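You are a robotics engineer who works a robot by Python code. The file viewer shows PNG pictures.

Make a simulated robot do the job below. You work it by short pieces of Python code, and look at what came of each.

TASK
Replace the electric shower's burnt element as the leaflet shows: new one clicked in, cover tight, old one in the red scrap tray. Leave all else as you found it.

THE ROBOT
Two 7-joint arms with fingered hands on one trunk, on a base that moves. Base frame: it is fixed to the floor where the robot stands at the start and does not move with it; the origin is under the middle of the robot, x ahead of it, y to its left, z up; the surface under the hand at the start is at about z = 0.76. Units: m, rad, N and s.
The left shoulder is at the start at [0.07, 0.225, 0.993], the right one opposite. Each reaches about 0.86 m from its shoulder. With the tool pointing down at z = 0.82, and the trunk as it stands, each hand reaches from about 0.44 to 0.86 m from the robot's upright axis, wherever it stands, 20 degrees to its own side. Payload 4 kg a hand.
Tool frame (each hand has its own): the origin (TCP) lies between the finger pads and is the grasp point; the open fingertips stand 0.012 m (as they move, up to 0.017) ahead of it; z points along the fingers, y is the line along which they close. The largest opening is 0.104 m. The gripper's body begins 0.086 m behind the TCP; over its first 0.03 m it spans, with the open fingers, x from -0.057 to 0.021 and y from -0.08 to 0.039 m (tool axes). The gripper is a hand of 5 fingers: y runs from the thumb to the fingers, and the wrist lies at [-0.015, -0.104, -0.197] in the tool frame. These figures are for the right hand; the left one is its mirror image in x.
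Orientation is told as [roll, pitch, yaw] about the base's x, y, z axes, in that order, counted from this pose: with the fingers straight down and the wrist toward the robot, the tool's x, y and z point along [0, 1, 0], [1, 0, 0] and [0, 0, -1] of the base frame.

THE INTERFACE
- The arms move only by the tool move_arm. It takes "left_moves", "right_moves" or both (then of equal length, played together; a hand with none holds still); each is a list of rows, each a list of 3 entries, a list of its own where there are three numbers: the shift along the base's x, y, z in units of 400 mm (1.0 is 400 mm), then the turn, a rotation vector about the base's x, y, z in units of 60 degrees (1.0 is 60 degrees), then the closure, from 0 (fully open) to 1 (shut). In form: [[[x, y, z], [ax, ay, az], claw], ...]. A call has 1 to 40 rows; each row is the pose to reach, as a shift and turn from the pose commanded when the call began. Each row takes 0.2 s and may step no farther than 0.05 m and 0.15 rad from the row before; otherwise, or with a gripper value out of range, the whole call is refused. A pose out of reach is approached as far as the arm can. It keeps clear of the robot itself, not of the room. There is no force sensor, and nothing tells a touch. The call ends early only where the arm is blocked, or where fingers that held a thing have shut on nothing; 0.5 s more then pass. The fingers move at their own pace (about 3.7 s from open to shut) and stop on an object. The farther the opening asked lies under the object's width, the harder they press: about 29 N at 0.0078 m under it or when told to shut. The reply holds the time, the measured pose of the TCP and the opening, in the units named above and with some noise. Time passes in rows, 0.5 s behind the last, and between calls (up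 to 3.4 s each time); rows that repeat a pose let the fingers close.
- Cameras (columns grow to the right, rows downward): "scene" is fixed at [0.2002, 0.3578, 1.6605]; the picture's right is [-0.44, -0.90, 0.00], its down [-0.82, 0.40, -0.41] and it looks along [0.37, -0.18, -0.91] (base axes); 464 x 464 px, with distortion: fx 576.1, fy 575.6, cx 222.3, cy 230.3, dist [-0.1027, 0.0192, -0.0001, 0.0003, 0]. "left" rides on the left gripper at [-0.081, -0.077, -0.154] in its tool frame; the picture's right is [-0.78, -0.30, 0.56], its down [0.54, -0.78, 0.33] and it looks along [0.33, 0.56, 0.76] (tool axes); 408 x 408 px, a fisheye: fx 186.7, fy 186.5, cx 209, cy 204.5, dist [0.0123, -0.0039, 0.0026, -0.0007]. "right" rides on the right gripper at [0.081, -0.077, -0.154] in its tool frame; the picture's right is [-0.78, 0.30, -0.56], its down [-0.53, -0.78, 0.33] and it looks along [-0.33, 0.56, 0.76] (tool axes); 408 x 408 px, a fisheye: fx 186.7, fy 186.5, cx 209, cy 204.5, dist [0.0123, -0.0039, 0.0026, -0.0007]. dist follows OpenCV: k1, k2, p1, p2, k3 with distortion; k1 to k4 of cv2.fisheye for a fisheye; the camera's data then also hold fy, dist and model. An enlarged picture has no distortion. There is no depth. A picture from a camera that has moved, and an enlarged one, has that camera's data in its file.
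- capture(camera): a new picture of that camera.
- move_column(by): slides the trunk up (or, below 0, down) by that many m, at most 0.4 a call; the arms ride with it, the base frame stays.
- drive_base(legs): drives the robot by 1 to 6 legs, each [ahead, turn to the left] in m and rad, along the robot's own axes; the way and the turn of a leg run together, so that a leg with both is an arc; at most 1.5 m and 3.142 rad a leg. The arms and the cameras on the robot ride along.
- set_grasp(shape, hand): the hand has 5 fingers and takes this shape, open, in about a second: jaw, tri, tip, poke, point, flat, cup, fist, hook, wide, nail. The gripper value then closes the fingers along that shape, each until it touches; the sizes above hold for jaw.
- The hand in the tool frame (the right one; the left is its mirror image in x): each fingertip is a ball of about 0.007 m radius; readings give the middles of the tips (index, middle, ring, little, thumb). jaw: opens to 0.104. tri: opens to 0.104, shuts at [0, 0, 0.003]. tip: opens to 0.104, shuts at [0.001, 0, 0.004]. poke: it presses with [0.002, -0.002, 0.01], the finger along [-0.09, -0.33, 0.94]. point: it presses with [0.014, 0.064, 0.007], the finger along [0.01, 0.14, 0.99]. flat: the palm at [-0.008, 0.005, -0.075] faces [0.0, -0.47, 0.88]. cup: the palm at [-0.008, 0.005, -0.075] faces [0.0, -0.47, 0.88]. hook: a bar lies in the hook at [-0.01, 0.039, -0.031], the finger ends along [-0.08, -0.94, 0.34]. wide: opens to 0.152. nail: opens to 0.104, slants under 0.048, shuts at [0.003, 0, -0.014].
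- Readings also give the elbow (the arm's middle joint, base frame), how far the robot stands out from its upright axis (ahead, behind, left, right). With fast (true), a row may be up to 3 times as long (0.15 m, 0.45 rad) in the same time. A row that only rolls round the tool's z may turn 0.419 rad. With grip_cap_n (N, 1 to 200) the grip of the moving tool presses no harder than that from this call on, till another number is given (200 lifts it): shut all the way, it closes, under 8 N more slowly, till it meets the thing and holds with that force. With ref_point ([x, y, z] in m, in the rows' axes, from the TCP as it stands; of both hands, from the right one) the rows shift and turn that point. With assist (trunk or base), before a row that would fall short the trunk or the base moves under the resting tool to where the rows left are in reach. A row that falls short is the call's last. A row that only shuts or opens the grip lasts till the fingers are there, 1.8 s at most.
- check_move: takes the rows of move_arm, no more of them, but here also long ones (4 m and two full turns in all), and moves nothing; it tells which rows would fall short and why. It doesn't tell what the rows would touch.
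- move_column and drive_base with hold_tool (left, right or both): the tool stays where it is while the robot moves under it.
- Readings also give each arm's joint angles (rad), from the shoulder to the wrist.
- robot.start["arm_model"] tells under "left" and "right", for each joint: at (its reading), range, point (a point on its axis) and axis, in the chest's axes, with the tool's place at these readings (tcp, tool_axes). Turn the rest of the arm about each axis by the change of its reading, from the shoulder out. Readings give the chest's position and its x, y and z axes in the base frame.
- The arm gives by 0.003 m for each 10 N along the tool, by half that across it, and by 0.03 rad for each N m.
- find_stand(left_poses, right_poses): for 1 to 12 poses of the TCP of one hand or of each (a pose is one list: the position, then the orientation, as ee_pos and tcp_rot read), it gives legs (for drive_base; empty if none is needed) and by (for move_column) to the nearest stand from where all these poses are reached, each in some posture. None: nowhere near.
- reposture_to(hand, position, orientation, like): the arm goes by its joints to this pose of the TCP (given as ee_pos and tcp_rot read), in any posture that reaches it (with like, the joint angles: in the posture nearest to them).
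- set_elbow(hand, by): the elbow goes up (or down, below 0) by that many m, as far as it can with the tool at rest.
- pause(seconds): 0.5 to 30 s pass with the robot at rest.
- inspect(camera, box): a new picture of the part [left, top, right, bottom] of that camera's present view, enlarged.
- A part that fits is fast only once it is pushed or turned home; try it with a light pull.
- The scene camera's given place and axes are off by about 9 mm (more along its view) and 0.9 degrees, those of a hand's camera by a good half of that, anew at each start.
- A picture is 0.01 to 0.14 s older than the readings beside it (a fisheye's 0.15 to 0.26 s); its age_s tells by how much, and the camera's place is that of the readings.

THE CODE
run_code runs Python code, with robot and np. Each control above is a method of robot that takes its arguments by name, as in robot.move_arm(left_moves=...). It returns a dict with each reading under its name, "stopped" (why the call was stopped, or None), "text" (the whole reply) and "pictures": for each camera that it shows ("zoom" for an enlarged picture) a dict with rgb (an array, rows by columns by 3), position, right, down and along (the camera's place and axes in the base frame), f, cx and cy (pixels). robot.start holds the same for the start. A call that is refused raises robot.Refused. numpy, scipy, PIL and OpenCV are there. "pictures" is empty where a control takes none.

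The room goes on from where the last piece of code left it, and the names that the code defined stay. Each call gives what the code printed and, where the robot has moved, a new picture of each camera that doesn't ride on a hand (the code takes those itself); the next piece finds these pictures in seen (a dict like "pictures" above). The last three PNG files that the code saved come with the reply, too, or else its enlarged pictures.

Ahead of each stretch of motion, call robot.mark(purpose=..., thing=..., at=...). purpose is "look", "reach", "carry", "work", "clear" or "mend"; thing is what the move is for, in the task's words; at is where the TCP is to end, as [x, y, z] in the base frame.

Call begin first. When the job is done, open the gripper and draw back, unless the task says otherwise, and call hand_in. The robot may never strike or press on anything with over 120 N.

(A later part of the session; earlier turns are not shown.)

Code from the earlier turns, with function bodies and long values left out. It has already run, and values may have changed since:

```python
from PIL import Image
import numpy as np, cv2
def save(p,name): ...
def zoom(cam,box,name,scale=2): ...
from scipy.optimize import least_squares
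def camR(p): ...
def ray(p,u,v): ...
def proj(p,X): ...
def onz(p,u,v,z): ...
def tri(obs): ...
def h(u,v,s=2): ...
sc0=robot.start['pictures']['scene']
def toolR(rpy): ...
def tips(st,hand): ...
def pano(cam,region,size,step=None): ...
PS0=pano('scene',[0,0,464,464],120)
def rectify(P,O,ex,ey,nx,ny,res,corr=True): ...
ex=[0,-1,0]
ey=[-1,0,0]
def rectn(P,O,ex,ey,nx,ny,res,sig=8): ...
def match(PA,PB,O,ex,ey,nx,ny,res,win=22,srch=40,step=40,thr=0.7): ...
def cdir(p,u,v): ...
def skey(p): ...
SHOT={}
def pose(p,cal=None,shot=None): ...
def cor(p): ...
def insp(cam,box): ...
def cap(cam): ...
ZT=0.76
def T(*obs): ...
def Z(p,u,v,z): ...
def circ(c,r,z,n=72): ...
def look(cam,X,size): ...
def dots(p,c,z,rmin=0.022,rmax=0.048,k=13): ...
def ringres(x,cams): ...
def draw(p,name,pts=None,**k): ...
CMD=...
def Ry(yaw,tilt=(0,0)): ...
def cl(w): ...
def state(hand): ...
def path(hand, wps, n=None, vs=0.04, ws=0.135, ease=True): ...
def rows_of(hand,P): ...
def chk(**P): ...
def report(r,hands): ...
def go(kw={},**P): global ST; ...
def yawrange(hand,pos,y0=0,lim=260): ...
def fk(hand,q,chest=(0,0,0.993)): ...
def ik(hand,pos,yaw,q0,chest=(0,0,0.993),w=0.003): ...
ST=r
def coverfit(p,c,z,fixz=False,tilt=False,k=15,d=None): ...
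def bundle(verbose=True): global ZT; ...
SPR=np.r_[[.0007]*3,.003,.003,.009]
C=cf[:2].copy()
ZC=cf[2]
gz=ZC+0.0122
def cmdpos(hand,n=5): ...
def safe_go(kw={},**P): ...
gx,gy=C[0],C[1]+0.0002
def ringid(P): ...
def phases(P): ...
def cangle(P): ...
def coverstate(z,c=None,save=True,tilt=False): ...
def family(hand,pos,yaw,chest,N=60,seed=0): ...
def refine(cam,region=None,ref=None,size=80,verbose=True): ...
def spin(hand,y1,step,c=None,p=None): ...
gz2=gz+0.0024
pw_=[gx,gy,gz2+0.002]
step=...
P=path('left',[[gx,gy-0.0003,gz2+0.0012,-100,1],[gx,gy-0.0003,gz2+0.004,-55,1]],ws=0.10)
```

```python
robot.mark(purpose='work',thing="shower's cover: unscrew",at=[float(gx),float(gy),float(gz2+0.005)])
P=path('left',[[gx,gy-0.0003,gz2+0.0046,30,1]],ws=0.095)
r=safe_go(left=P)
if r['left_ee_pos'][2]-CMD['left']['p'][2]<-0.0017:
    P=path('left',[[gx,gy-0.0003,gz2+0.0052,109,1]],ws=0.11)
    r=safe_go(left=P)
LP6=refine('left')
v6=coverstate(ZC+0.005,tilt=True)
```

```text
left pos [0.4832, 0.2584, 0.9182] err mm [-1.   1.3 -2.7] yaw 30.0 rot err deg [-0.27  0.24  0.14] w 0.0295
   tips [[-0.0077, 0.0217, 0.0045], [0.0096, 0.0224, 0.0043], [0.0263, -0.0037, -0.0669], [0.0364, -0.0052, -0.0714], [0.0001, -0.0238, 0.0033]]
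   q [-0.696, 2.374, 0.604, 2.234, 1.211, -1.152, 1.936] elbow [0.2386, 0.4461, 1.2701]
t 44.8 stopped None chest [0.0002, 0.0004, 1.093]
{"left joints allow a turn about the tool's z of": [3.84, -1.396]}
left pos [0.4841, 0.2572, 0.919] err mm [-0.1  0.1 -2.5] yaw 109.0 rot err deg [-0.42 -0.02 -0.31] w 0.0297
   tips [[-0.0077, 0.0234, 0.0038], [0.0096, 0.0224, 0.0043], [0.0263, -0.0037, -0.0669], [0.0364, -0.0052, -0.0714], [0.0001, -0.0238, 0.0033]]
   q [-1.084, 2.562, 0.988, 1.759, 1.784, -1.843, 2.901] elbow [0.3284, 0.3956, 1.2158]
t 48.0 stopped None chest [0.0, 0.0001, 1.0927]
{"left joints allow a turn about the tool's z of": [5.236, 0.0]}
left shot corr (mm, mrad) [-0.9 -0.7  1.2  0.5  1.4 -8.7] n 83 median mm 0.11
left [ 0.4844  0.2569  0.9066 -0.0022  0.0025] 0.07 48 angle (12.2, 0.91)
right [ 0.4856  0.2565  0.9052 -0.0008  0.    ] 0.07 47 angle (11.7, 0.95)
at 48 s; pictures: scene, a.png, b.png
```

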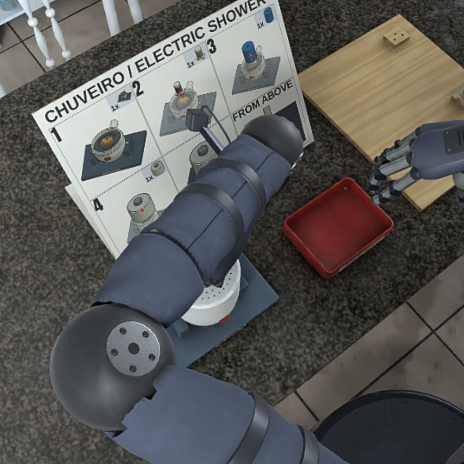

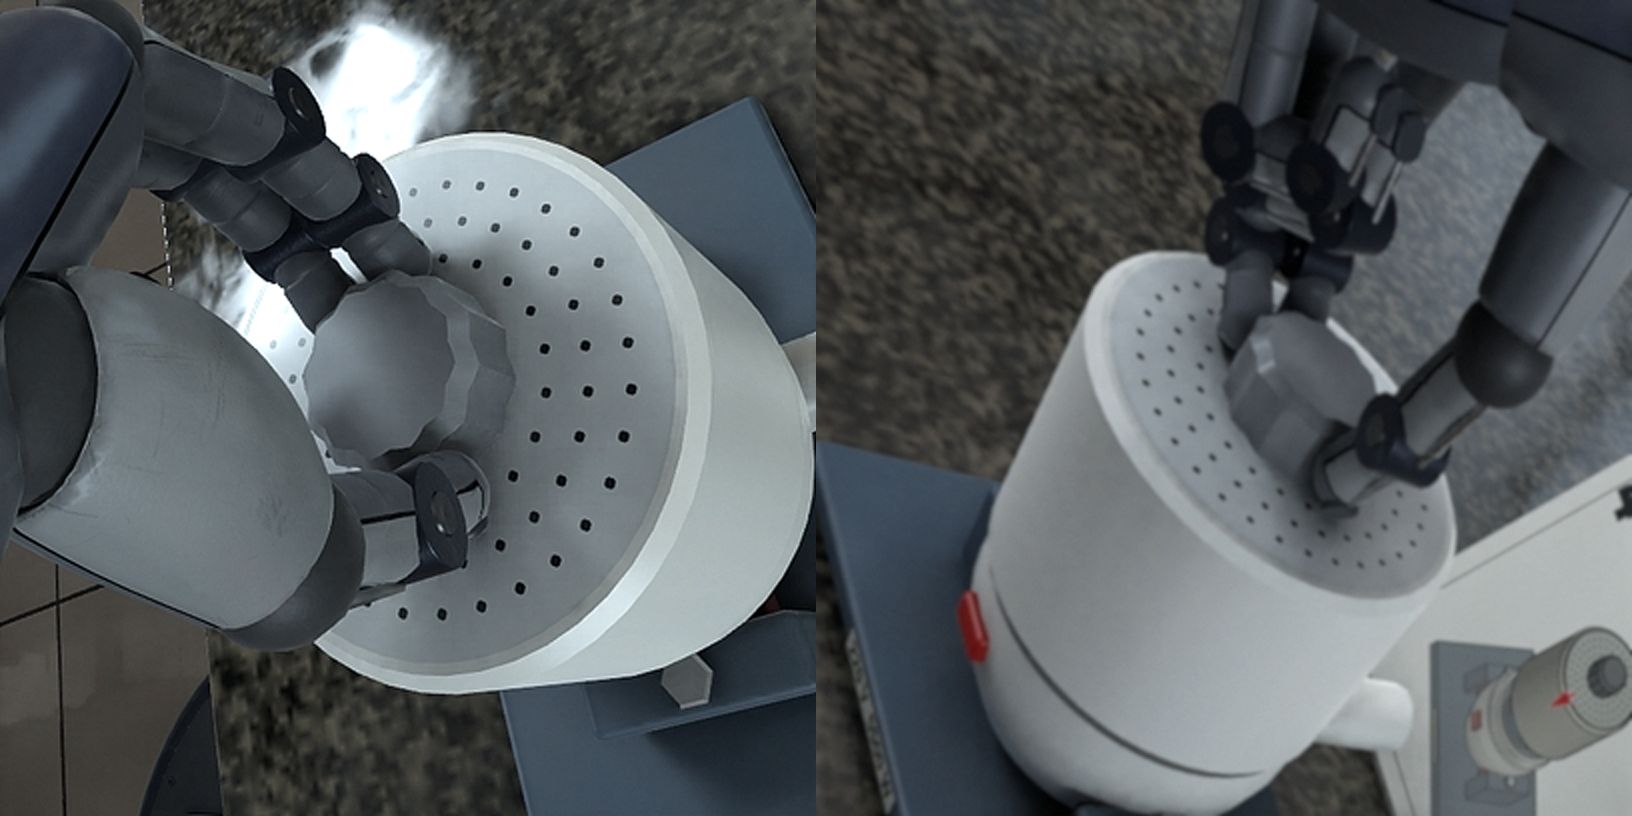

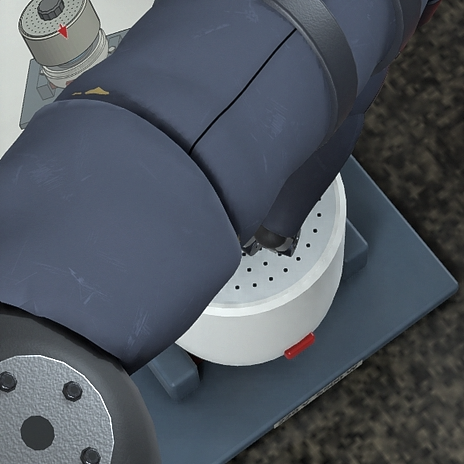

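```python
gz3=gz+0.0046
pw_=[gx,gy,gz3+0.002]
P=np.vstack([np.r_[pw_,109,1,0,0],np.r_[pw_,109,cl(0.056),0,0],spin('left',-170,14,cl(0.056),pw_),np.r_[gx,gy,gz3,-170,cl(0.05),0,0],np.r_[gx,gy,gz3,-170,1,0,0]])
robot.mark(purpose='reach',thing="shower's cover (knob): third stroke",at=[float(gx),float(gy),float(gz3)])
r=safe_go(left=P)
assert r['stopped'] is None and 0.024<r['left_width']<0.04
robot.mark(purpose='work',thing="shower's cover: unscrew",at=[float(gx),float(gy),float(gz3+0.005)])
P=path('left',[[gx,gy-0.0003,gz3+0.002,-60,1],[gx,gy-0.0003,gz3+0.0048,15,1]],ws=0.095); print(len(P))
r=safe_go(left=P)
LP7=refine('left')
v7=coverstate(ZC+0.007,tilt=True)
```

```text
left pos [0.4846, 0.2573, 0.9185] err mm [ 0.4 -0.1  0. ] yaw -170.0 rot err deg [ 0.1  -0.22  0.  ] w 0.0319
   tips [[-0.0098, 0.0227, 0.0034], [0.0096, 0.0224, 0.0043], [0.0249, -0.0064, -0.06], [0.0362, -0.0071, -0.0666], [0.0001, -0.0238, 0.0033]]
   q [-1.166, 2.499, 0.96, 1.372, 2.402, -1.782, -2.405] elbow [0.3274, 0.4071, 1.1933]
t 55.7 stopped None chest [0.0, 0.0008, 1.0941]
{"left joints allow a turn about the tool's z of": [0.349, -2.443]}
34
left pos [0.4846, 0.2569, 0.9222] err mm [ 0.4 -0.2 -1.1] yaw 15.0 rot err deg [-0.2   0.07  0.01] w 0.0296
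   tips [[-0.0093, 0.0216, 0.004], [0.0087, 0.0206, 0.0042], [0.0252, -0.0039, -0.0663], [0.0369, -0.0063, -0.0714], [-0.0021, -0.0235, 0.0025]]
   q [-0.585, 2.342, 0.475, 2.255, 1.171, -0.934, 1.698] elbow [0.2151, 0.4559, 1.2807]
t 63.0 stopped None chest [0.0007, 0.0004, 1.0921]
{"left joints allow a turn about the tool's z of": [0.698, -1.745]}
left shot corr (mm, mrad) [ 0.3 -0.8  0.7 -0.8  0.  -5.4] n 99 median mm 0.14
left [ 0.4852  0.2553  0.9104  0.0008 -0.0023] 0.06 56 angle (20.0, 0.75)
right [ 0.4866  0.2556  0.9097  0.0071 -0.0026] 0.05 44 angle (20.0, 0.98)
at 63 s; pictures: scene, a.png, b.png
```

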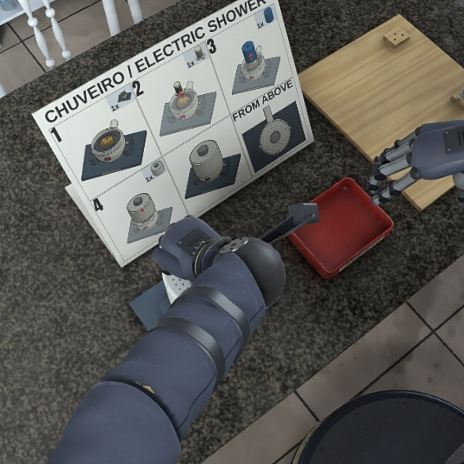

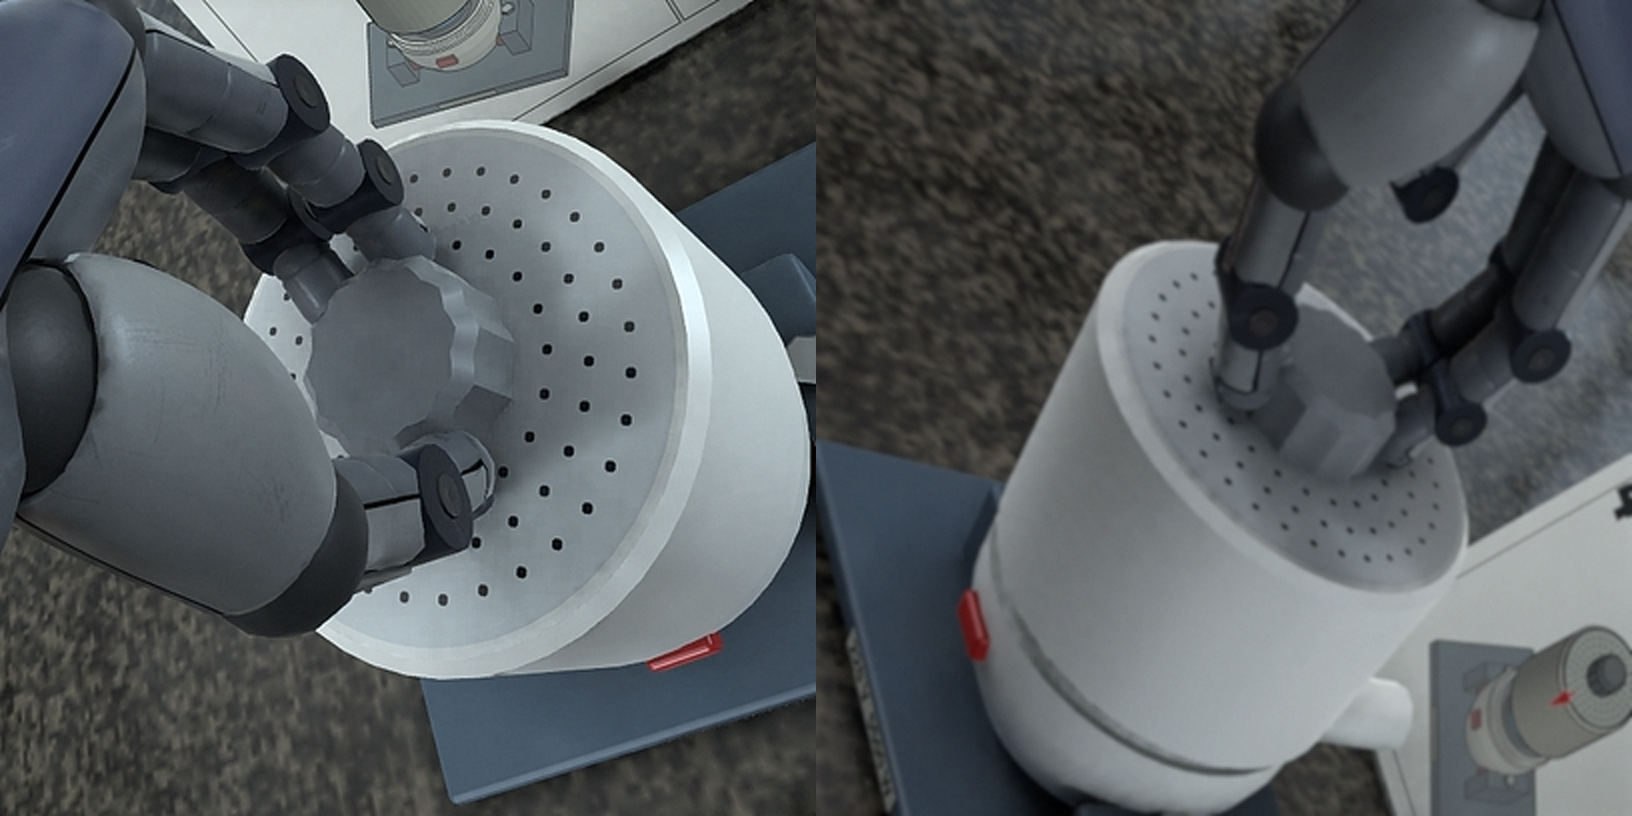

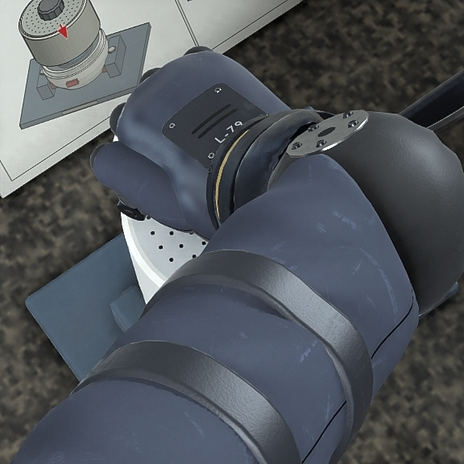

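```python
def oncyl(p,u,v,c,r,far=False):
    o,d=ray(cor(p),*h(u,v)); a=d[:2]@d[:2]; b=2*(o[:2]-c)@d[:2]; cc=(o[:2]-c)@(o[:2]-c)-r*r
    t=(-b+(1 if far else -1)*np.sqrt(b*b-4*a*cc))/(2*a); return o+t*d
for u,v in ((274,717),(384,768),(204,638)): print(0.9052-oncyl(v6[1],u,v,np.array([0.4856,0.2565]),0.055)[2])
draw(v6[1],'a.png',lines=[circ([0.4856,0.2565],0.055,0.9052-0.070)[20:60]])
CP=np.array([0.53,0.52])
P1=path('left',[[gx-0.0005,gy+0.001,0.95,15,1],[gx-0.0005,gy+0.001,1.0,15,1],[gx+0.005,gy+0.04,1.018,8,1],[0.52,0.43,0.99,-25,1],[*CP,0.89,-40,1],[*CP,0.86,-40,1]],vs=0.025,ws=0.1)
print(len(P1)); print(P1[:,:4]); chk(left=P1)
draw(sc0,'b.png',lines=[circ(CP,0.055,0.76)])
```

```text
0.07206820612442
0.07072590549906854
0.07159596950275904
20
[[  0.484    0.2576   0.9315  15.    ]
 [  0.4837   0.2584   0.9491  15.    ]
 [  0.4837   0.2584   0.9751  15.    ]
 [  0.4837   0.2584   0.9976  15.    ]
 [  0.4854   0.271    1.0113  12.8403]
 [  0.4892   0.2975   1.018    7.9768]
 [  0.4936   0.3195   1.017    3.0577]
 [  0.4991   0.3422   1.0142  -2.7006]
 [  0.5051   0.365    1.0098  -8.8231]
 [  0.5109   0.3874   1.0043 -14.8349]
 [  0.516    0.4086   0.9978 -20.2613]
 [  0.5197   0.4281   0.9908 -24.6274]
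 [  0.5223   0.4475   0.9812 -28.2304]
 [  0.5248   0.4685   0.9668 -31.8302]
 [  0.5269   0.4887   0.9489 -35.1208]
 [  0.5286   0.5056   0.9287 -37.7861]
 [  0.5297   0.5168   0.9075 -39.5102]
 [  0.53     0.52     0.8863 -40.    ]
 [  0.53     0.52     0.8687 -40.    ]
 [  0.53     0.52     0.86   -40.    ]]
every row is in reach
at 63 s; pictures: scene, a.png, b.png
```

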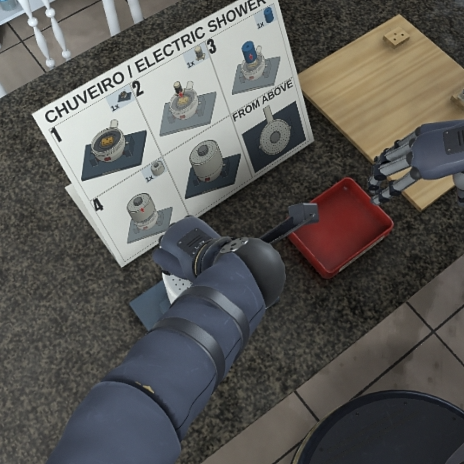

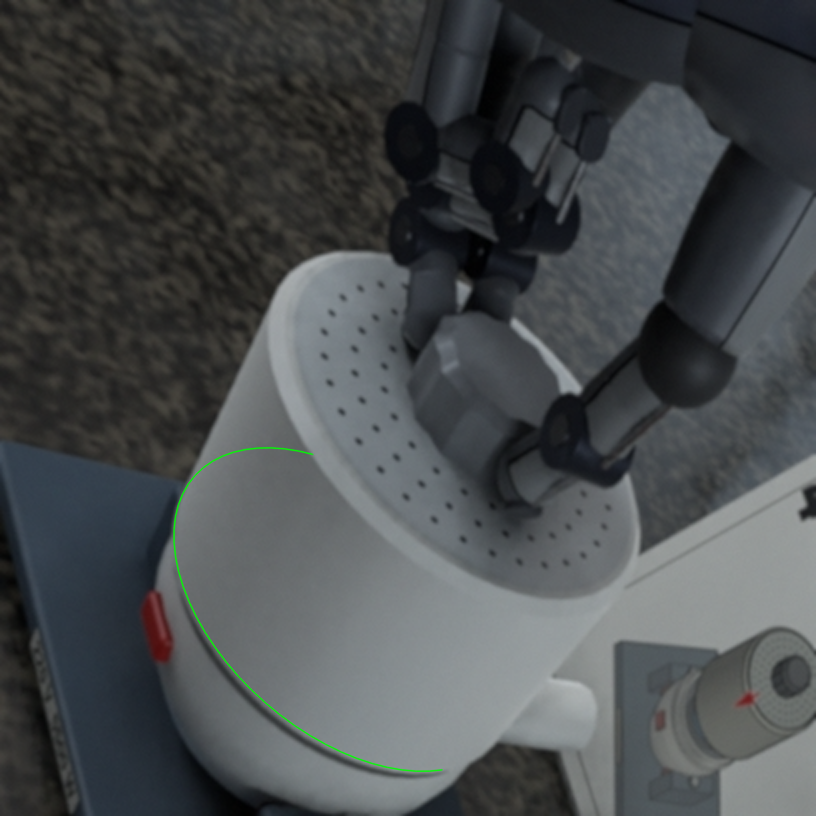

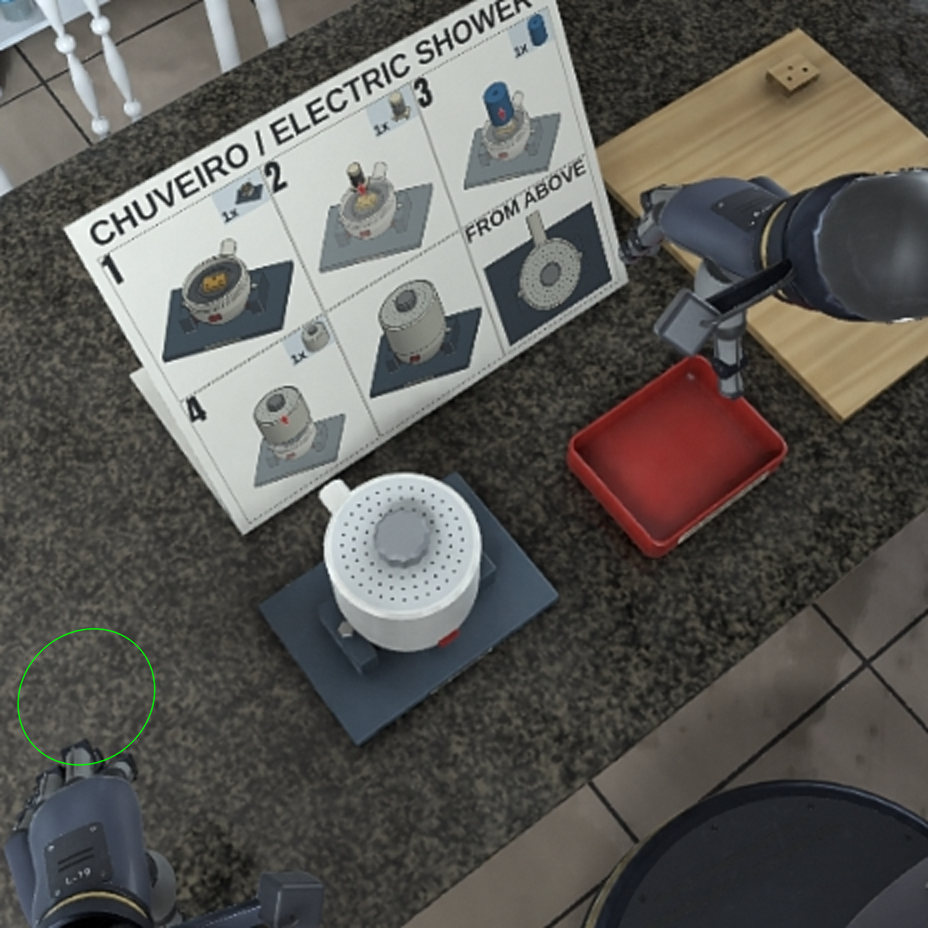

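```python
CP=np.array([0.54,0.495])
robot.mark(purpose='carry',thing="shower's cover: off, to the counter",at=[float(CP[0]),float(CP[1]),0.843])
P=path('left',[[gx-0.0005,gy+0.001,0.94,15,1],[gx-0.0005,gy+0.001,1.005,15,1]],vs=0.014)
safe_go(left=P)
a=look('right',[*C,0.9],110); draw(a,'a.png'); draw(cap('left'),'b.png')
```

```text
left pos [0.4832, 0.2594, 1.0055] err mm [-0.5  1.   0.5] yaw 15.0 rot err deg [-0.21  0.12 -0.1 ] w 0.0292
   tips [[-0.0093, 0.0216, 0.004], [0.0087, 0.0206, 0.0042], [0.0252, -0.0039, -0.0663], [0.0369, -0.0063, -0.0714], [0.0005, -0.0244, 0.0032]]
   q [-0.38, 2.335, 0.522, 2.19, 1.485, -1.0, 1.438] elbow [0.1744, 0.4553, 1.3067]
t 64.7 stopped None chest [0.0006, -0.0, 1.0921]
{"left joints allow a turn about the tool's z of": [3.491, -1.571]}
at 65 s; pictures: scene, a.png, b.png
```

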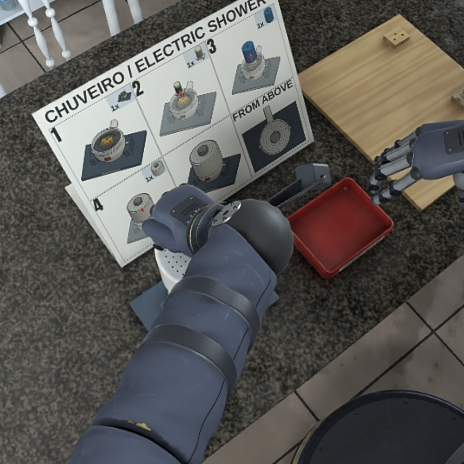

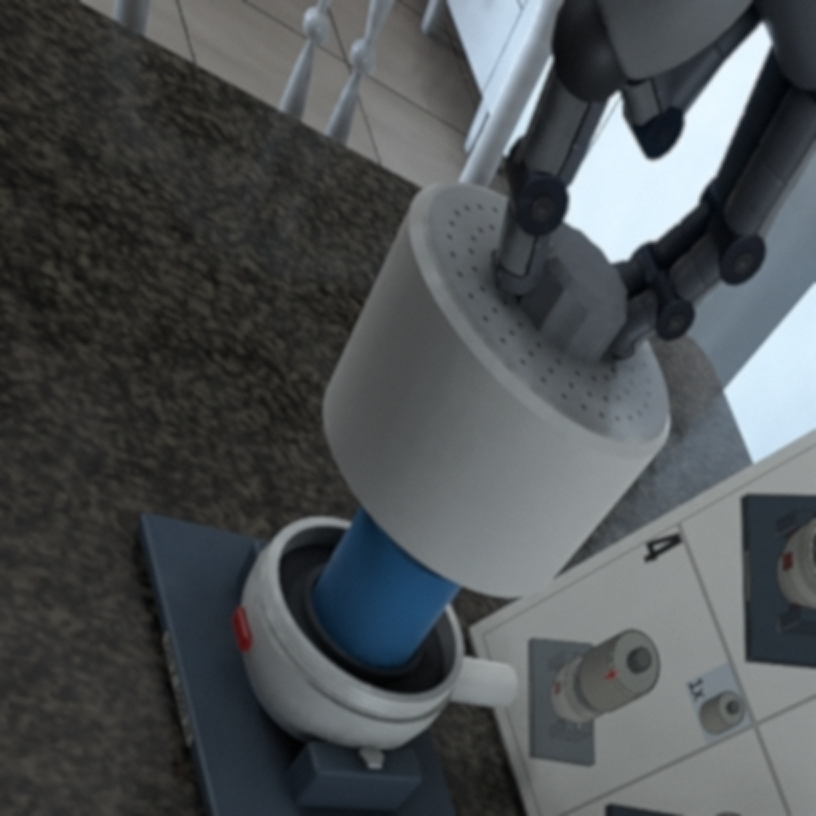

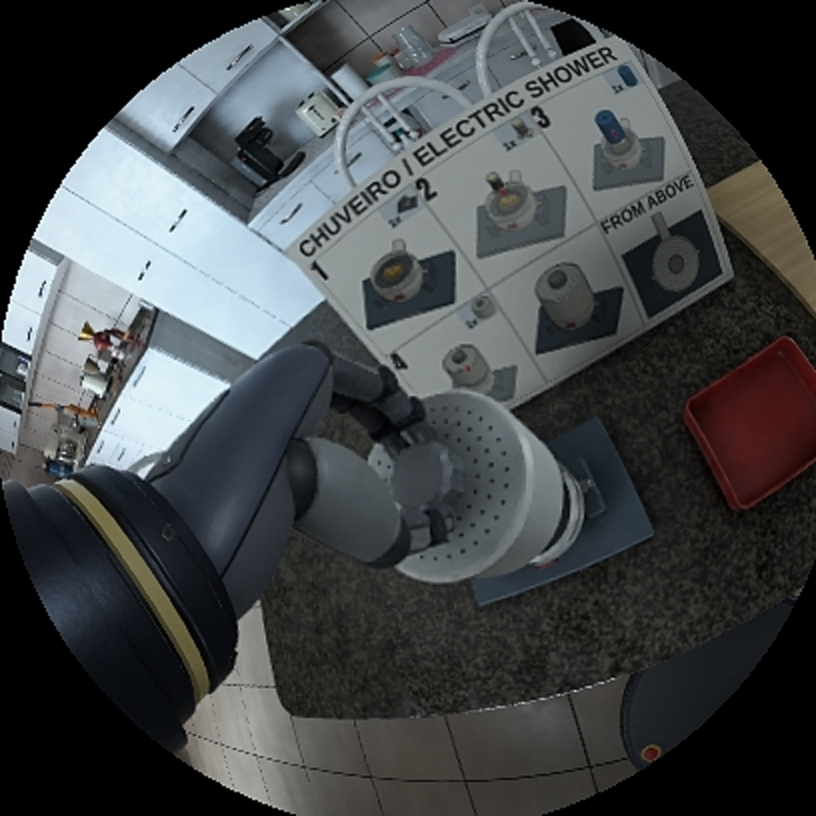

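```python
P1=path('left',[[gx+0.005,gy+0.05,1.01,8,1],[0.52,0.42,0.985,-25,1],[*CP,0.89,-40,1],[*CP,0.856,-40,1]],vs=0.027,ws=0.1)
P1=np.vstack([P1]+[np.r_[CP,z,-40,1,0,0] for z in (0.850,0.846,0.8432)])
robot.mark(purpose='carry',thing="shower's cover: off, to the counter",at=[float(CP[0]),float(CP[1]),0.843])
safe_go(left=P1)
LP8=refine('left')
a=look('left',[*CP,0.84],130); f=coverfit(a,CP,0.8315,tilt=True); print(f[:3],cangle(f[3]))
sl_s=look('scene',[*C,0.86],90); sl_l=look('left',[*C,0.86],70); sl_r=look('right',[*C,0.86],60)
draw(a,'a.png',scale=1); draw(sl_s,'b.png',gain=1.3); Image.fromarray(np.hstack([draw(sl_l,None,gain=1.3),draw(sl_r,None,gain=1.3)])).save('c.png')
```

```text
left pos [0.5394, 0.495, 0.8436] err mm [-0.6  0.   0.4] yaw -40.0 rot err deg [ 0.15  0.09 -0.11] w 0.0292
   tips [[-0.0093, 0.0216, 0.004], [0.0087, 0.0206, 0.0042], [0.0252, -0.0039, -0.0663], [0.0369, -0.0063, -0.0714], [-0.0002, -0.024, 0.0031]]
   q [-1.023, 1.897, 0.634, 1.306, 2.456, -0.829, -1.093] elbow [0.1755, 0.5342, 1.1388]
t 68.8 stopped None chest [0.0004, -0.0, 1.0925]
{"left joints allow a turn about the tool's z of": [0.524, -0.524]}
left shot corr (mm, mrad) [-0.9 -0.1  0.9 -1.1  3.1 -7. ] n 50 median mm 0.06
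(array([ 0.5394,  0.4938,  0.8316,  0.001 , -0.0065]), 5.347336958507615e-05, 54) (142.6, 0.83)
at 69 s; pictures: scene, a.png, b.png, c.png
```

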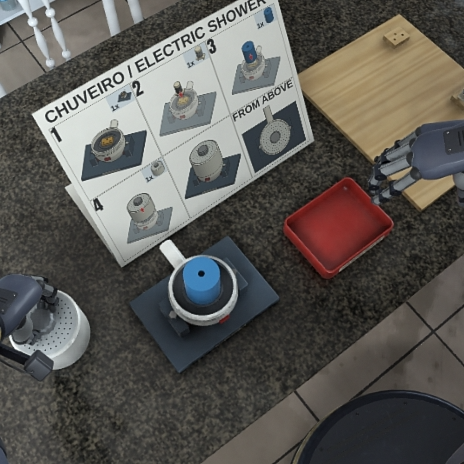

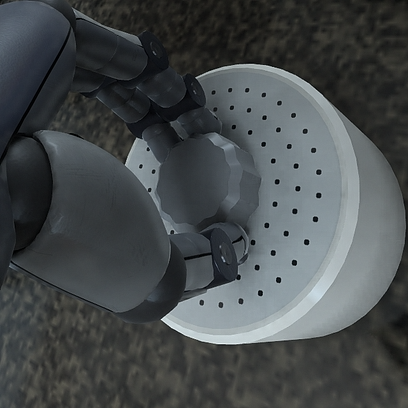

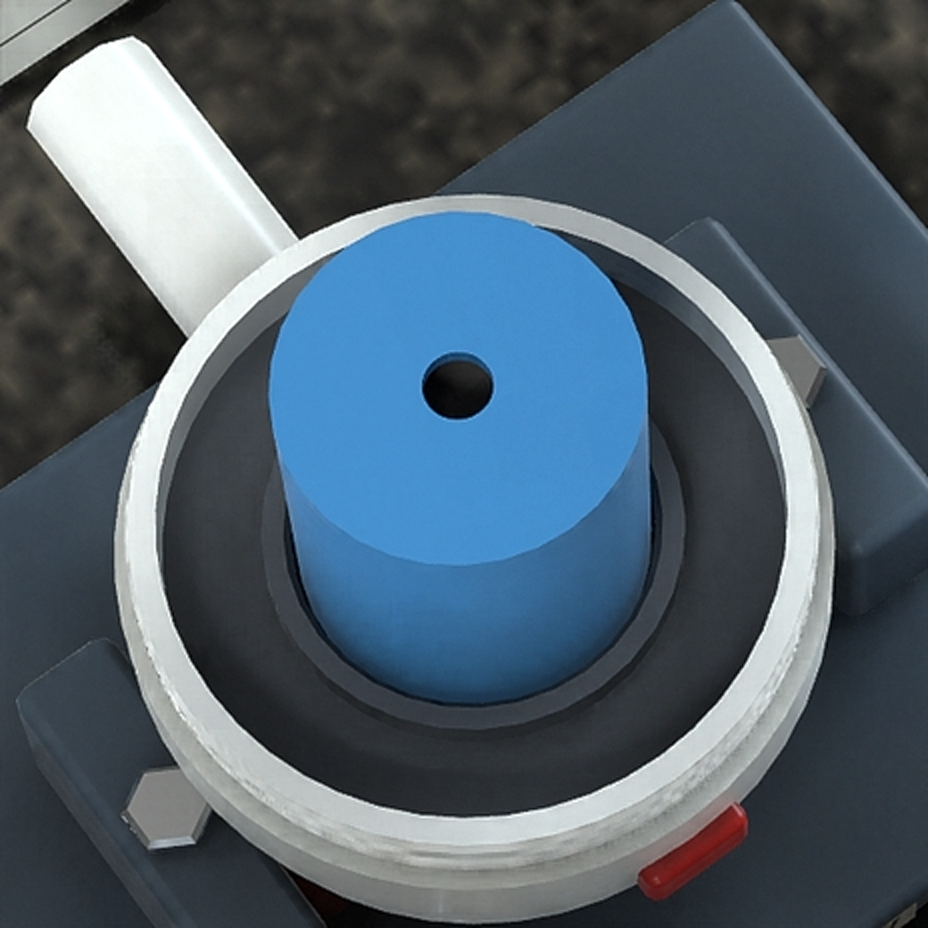

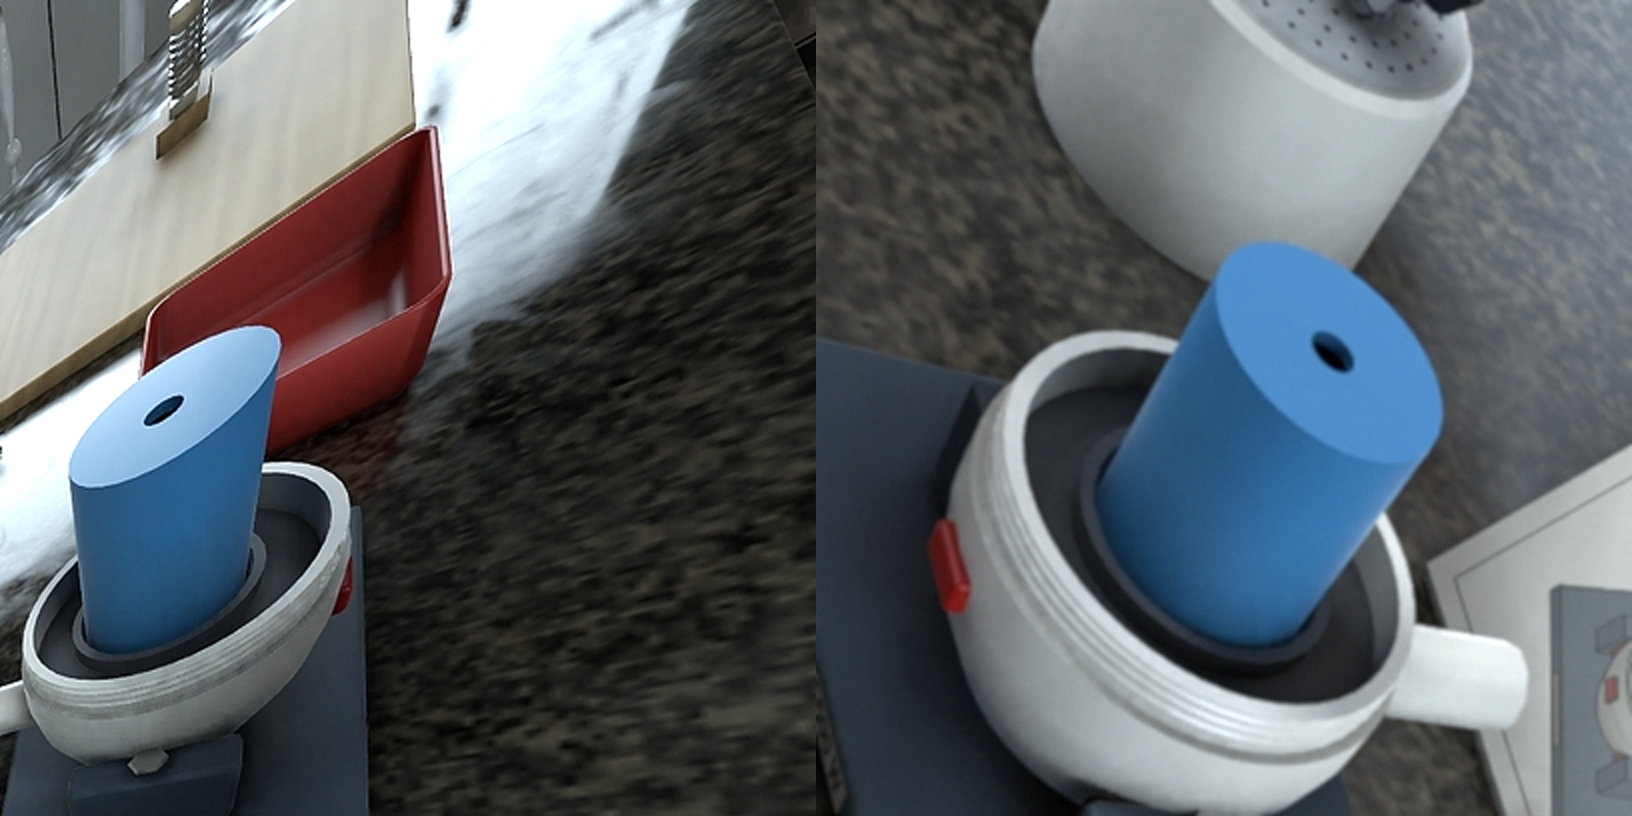

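```python
RP8=refine('right')
X,e=T((sl_s,458,386),(sl_l,164,410),(sl_r,1333-816,352)); print('sleeve top',X,e)
def zfit(p,pts,c=None):
    c=C if c is None else c
    s=least_squares(lambda x:[np.linalg.norm(Z(p,u,v,x[0])[:2]-c)-x[1] for u,v in pts],[0.85,0.03]); return s.x,np.round(s.fun*1000,2)
print('sleeve',zfit(sl_s,[(270,386),(648,386),(458,212),(455,565)]))
print('rim inner',zfit(sl_s,[(160,520),(787,515),(470,817),(250,305),(700,315)]))
print('ring outer',zfit(sl_s,[(262,535),(687,525),(470,729)]))
print('ring inner',zfit(sl_s,[(283,535),(662,525),(470,706)]))
SZ=X[2]
L=[circ(C,0.026,SZ),circ(C,0.046,0.8417),circ(C,0.05,0.8417),circ(C,0.0315,0.835)]
cv=look('right',[*CP,0.79],50)
Image.fromarray(np.hstack([draw(sl_r,None,gain=1.3,lines=L),draw(cv,None,gain=1.3,lines=[circ([0.5394,0.4938],0.055,0.76),circ([0.5394,0.4938],0.042,0.8316)])])).save('c.png')
draw(sl_s,'b.png',gain=1.3,lines=L)
```

```text
right shot corr (mm, mrad) [-0.4  0.8  0.7  1.7  1.   1.7] n 97 median mm 0.12
sleeve top [0.4842 0.257  0.8928] [0.1 0.2 0.2]
sleeve (array([0.8925, 0.0259]), array([-0.19,  0.28, -0.02, -0.07]))
rim inner (array([0.8416, 0.0457]), array([-0.56,  0.26,  0.13,  0.56, -0.39]))
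ring outer (array([0.8358, 0.031 ]), array([-0.32,  0.38, -0.07]))
ring inner (array([0.8363, 0.0277]), array([-0.06,  0.08, -0.01]))
at 69 s; pictures: c.png, b.png
```

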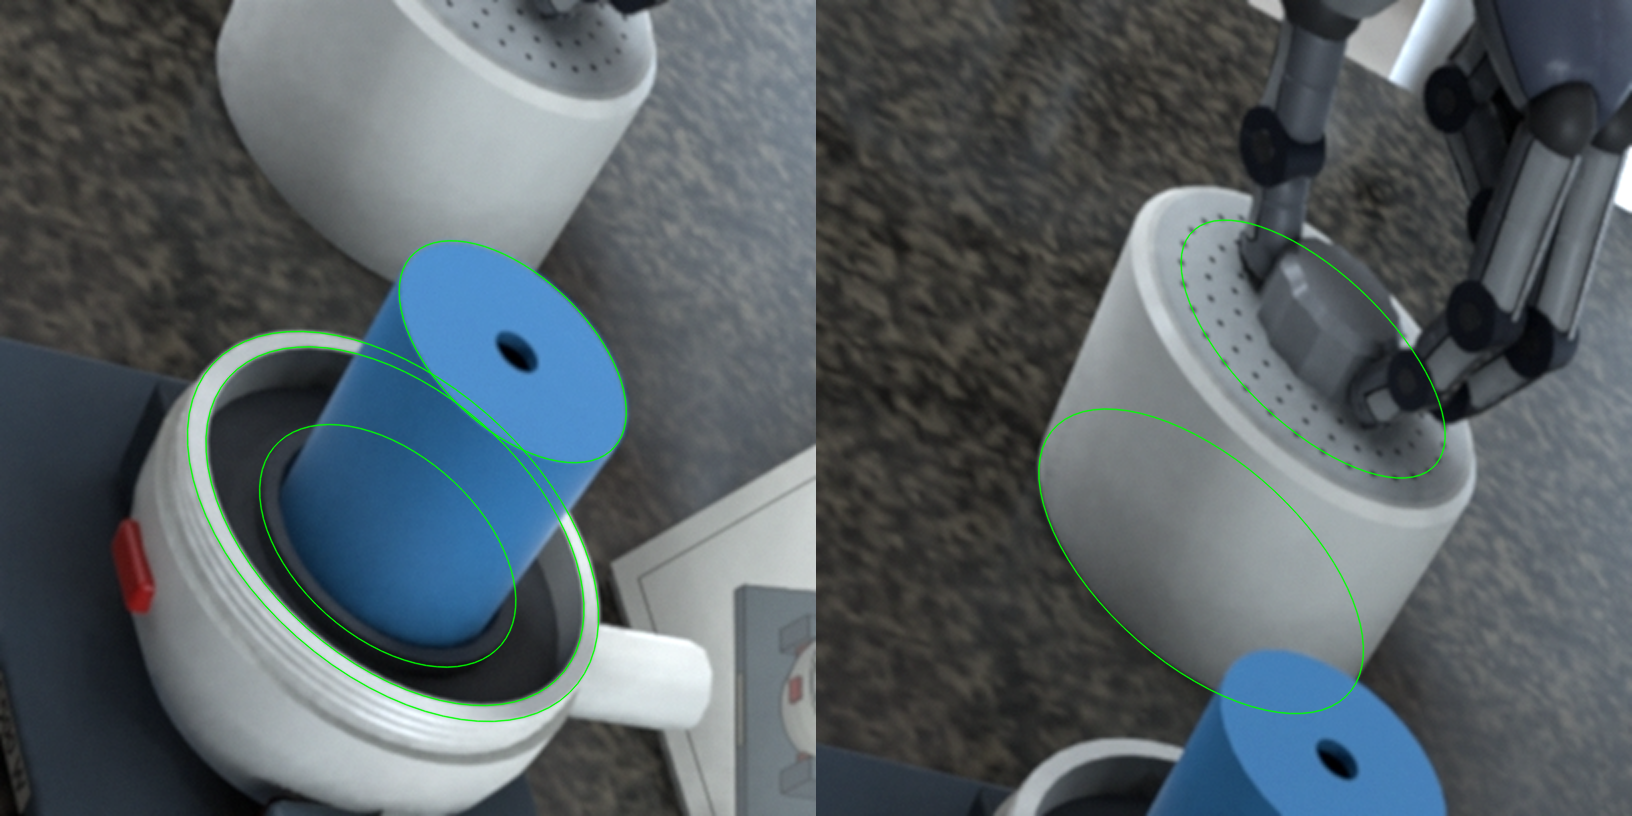

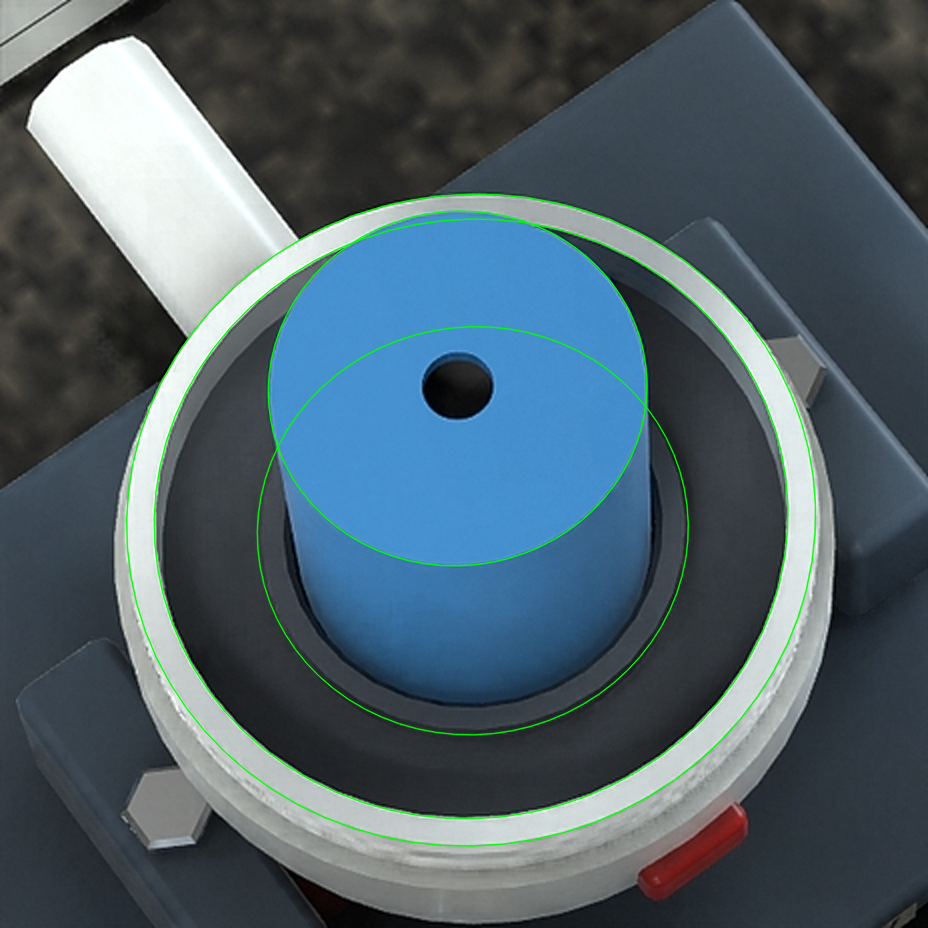

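```python
SZ=0.8926; sgz=0.880; SY=-55
robot.mark(purpose='clear',thing="shower's cover",at=[float(CP[0]),float(CP[1]),0.89])
safe_go(left=np.array([np.r_[CP,0.8428,-40,1,0,0],np.r_[CP,0.8428,-40,cl(0.058),0,0]]))
robot.mark(purpose='reach',thing="blue sleeve over the element",at=[float(C[0]),float(C[1]),sgz])
P=path('left',[[*CP,0.875,-40,cl(0.066)],[0.52,0.41,0.935,-46,cl(0.074)],[C[0]+0.003,C[1]+0.015,0.935,SY,cl(0.074)],[*C,0.91,SY,cl(0.074)],[*C,sgz,SY,cl(0.07)]],vs=0.027)
print(len(P)); safe_go(left=P)
LP9=refine('left')
a=look('left',[*C,0.87],130); draw(a,'a.png',tips(ST,'left'),lines=[circ(C,0.026,SZ)],gain=1.2)
b=look('right',[*C,0.88],70); draw(b,'b.png',gain=1.2)
```

```text
left pos [0.5397, 0.4947, 0.8432] err mm [-0.3 -0.3  0.4] yaw -40.0 rot err deg [ 0.27  0.15 -0.22] w 0.0632
   tips [[-0.008, 0.0388, 0.0041], [0.0091, 0.0433, 0.0031], [0.0247, -0.0067, -0.0557], [0.0369, -0.0079, -0.0629], [-0.0007, -0.036, 0.0031]]
   q [-1.025, 1.899, 0.635, 1.304, 2.457, -0.829, -1.094] elbow [0.178, 0.5328, 1.1376]
t 70.5 stopped None chest [0.0005, -0.0001, 1.0924]
{"left joints allow a turn about the tool's z of": [0.524, -0.524]}
15
left pos [0.4843, 0.2572, 0.8797] err mm [ 0.1  0.  -0.3] yaw -55.0 rot err deg [0.06 0.11 0.11] w 0.0677
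   tips [[-0.0079, 0.041, 0.0041], [0.0088, 0.041, 0.004], [0.0247, -0.0067, -0.0557], [0.0373, -0.0083, -0.0621], [0.0002, -0.0406, 0.0033]]
   q [-0.801, 2.053, 0.555, 1.969, 2.1, -0.576, -0.513] elbow [0.1989, 0.511, 1.1919]
t 74.0 stopped None chest [0.0007, -0.0, 1.0924]
{"left joints allow a turn about the tool's z of": [1.92, -0.175]}
left shot corr (mm, mrad) [-0.8 -1.3  0.1 -2.5  1.3 -5.4] n 117 median mm 0.09
at 74 s; pictures: scene, a.png, b.png
```

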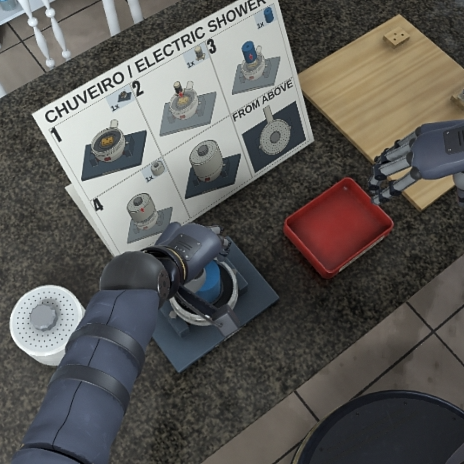

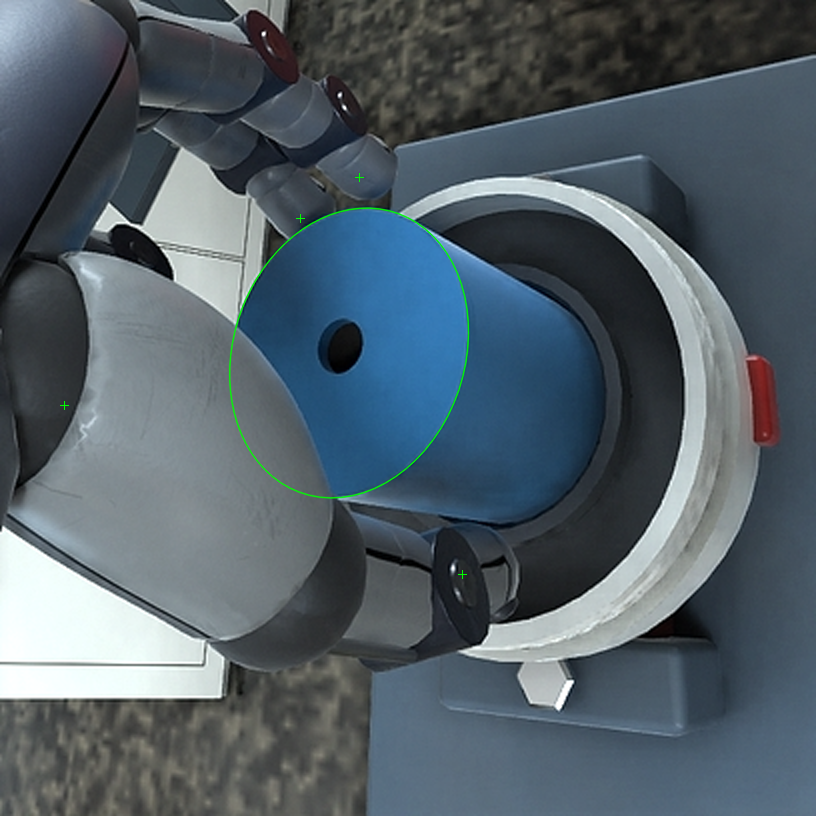

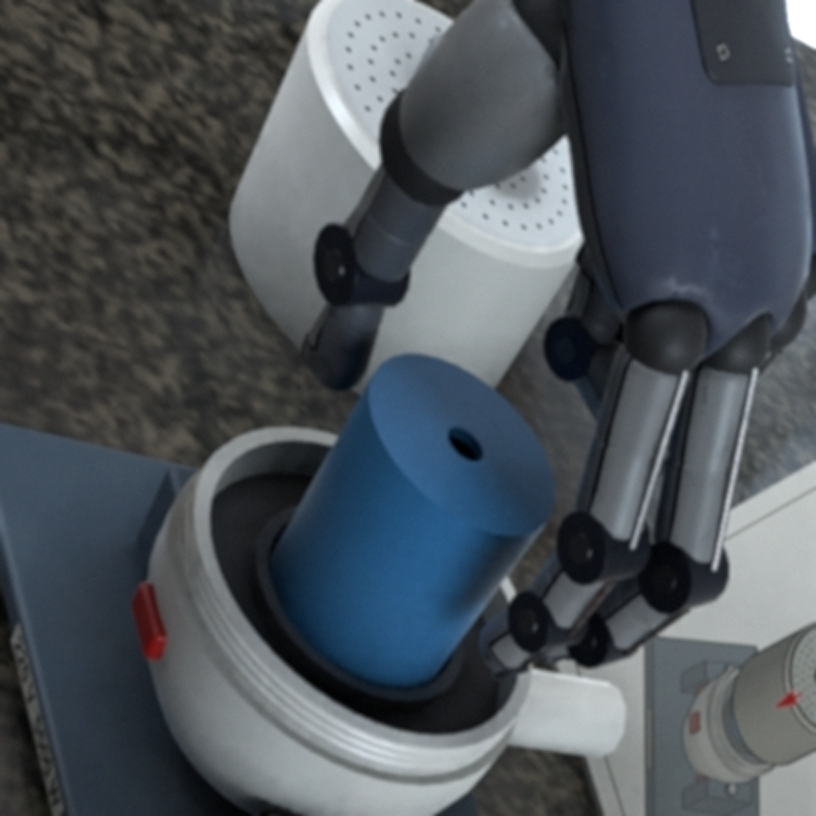

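```python
SG=C+[0.0006,0.0010]
robot.mark(purpose='work',thing="blue sleeve: lift off",at=[float(SG[0]),float(SG[1]),sgz+0.016])
P=np.array([np.r_[SG,sgz,SY,cl(0.066),0,0],np.r_[SG,sgz,SY,1,0,0]]+[np.r_[SG,sgz+d,SY,1,0,0] for d in (0.002,0.005,0.010,0.016)])
safe_go(dict(grip_cap_n=15),left=P)
LP10=refine('left')
a10=look('left',[*C,0.885],130); draw(a10,'a.png',tips(ST,'left'),lines=[circ(C,0.026,SZ+0.016)],gain=1.2)
b10=look('right',[*C,0.88],70); draw(b10,'b.png',gain=1.2)
```

```text
left pos [0.4861, 0.2577, 0.8952] err mm [ 1.3 -0.5 -0.8] yaw -55.0 rot err deg [0.06 0.11 0.11] w 0.0435
   tips [[-0.0085, 0.0287, 0.0041], [0.0086, 0.0286, 0.0042], [0.0251, -0.0063, -0.0648], [0.0367, -0.0072, -0.0687], [-0.0002, -0.0307, 0.003]]
   q [-0.766, 2.044, 0.569, 1.963, 2.117, -0.62, -0.511] elbow [0.1894, 0.5138, 1.1974]
t 76.7 stopped None chest [0.0007, 0.0001, 1.0924]
{"left joints allow a turn about the tool's z of": [2.094, -0.349]}
left shot corr (mm, mrad) [-0.5 -0.9  0.1  0.1 -0.6 -6.6] n 132 median mm 0.1
at 77 s; pictures: scene, a.png, b.png
```

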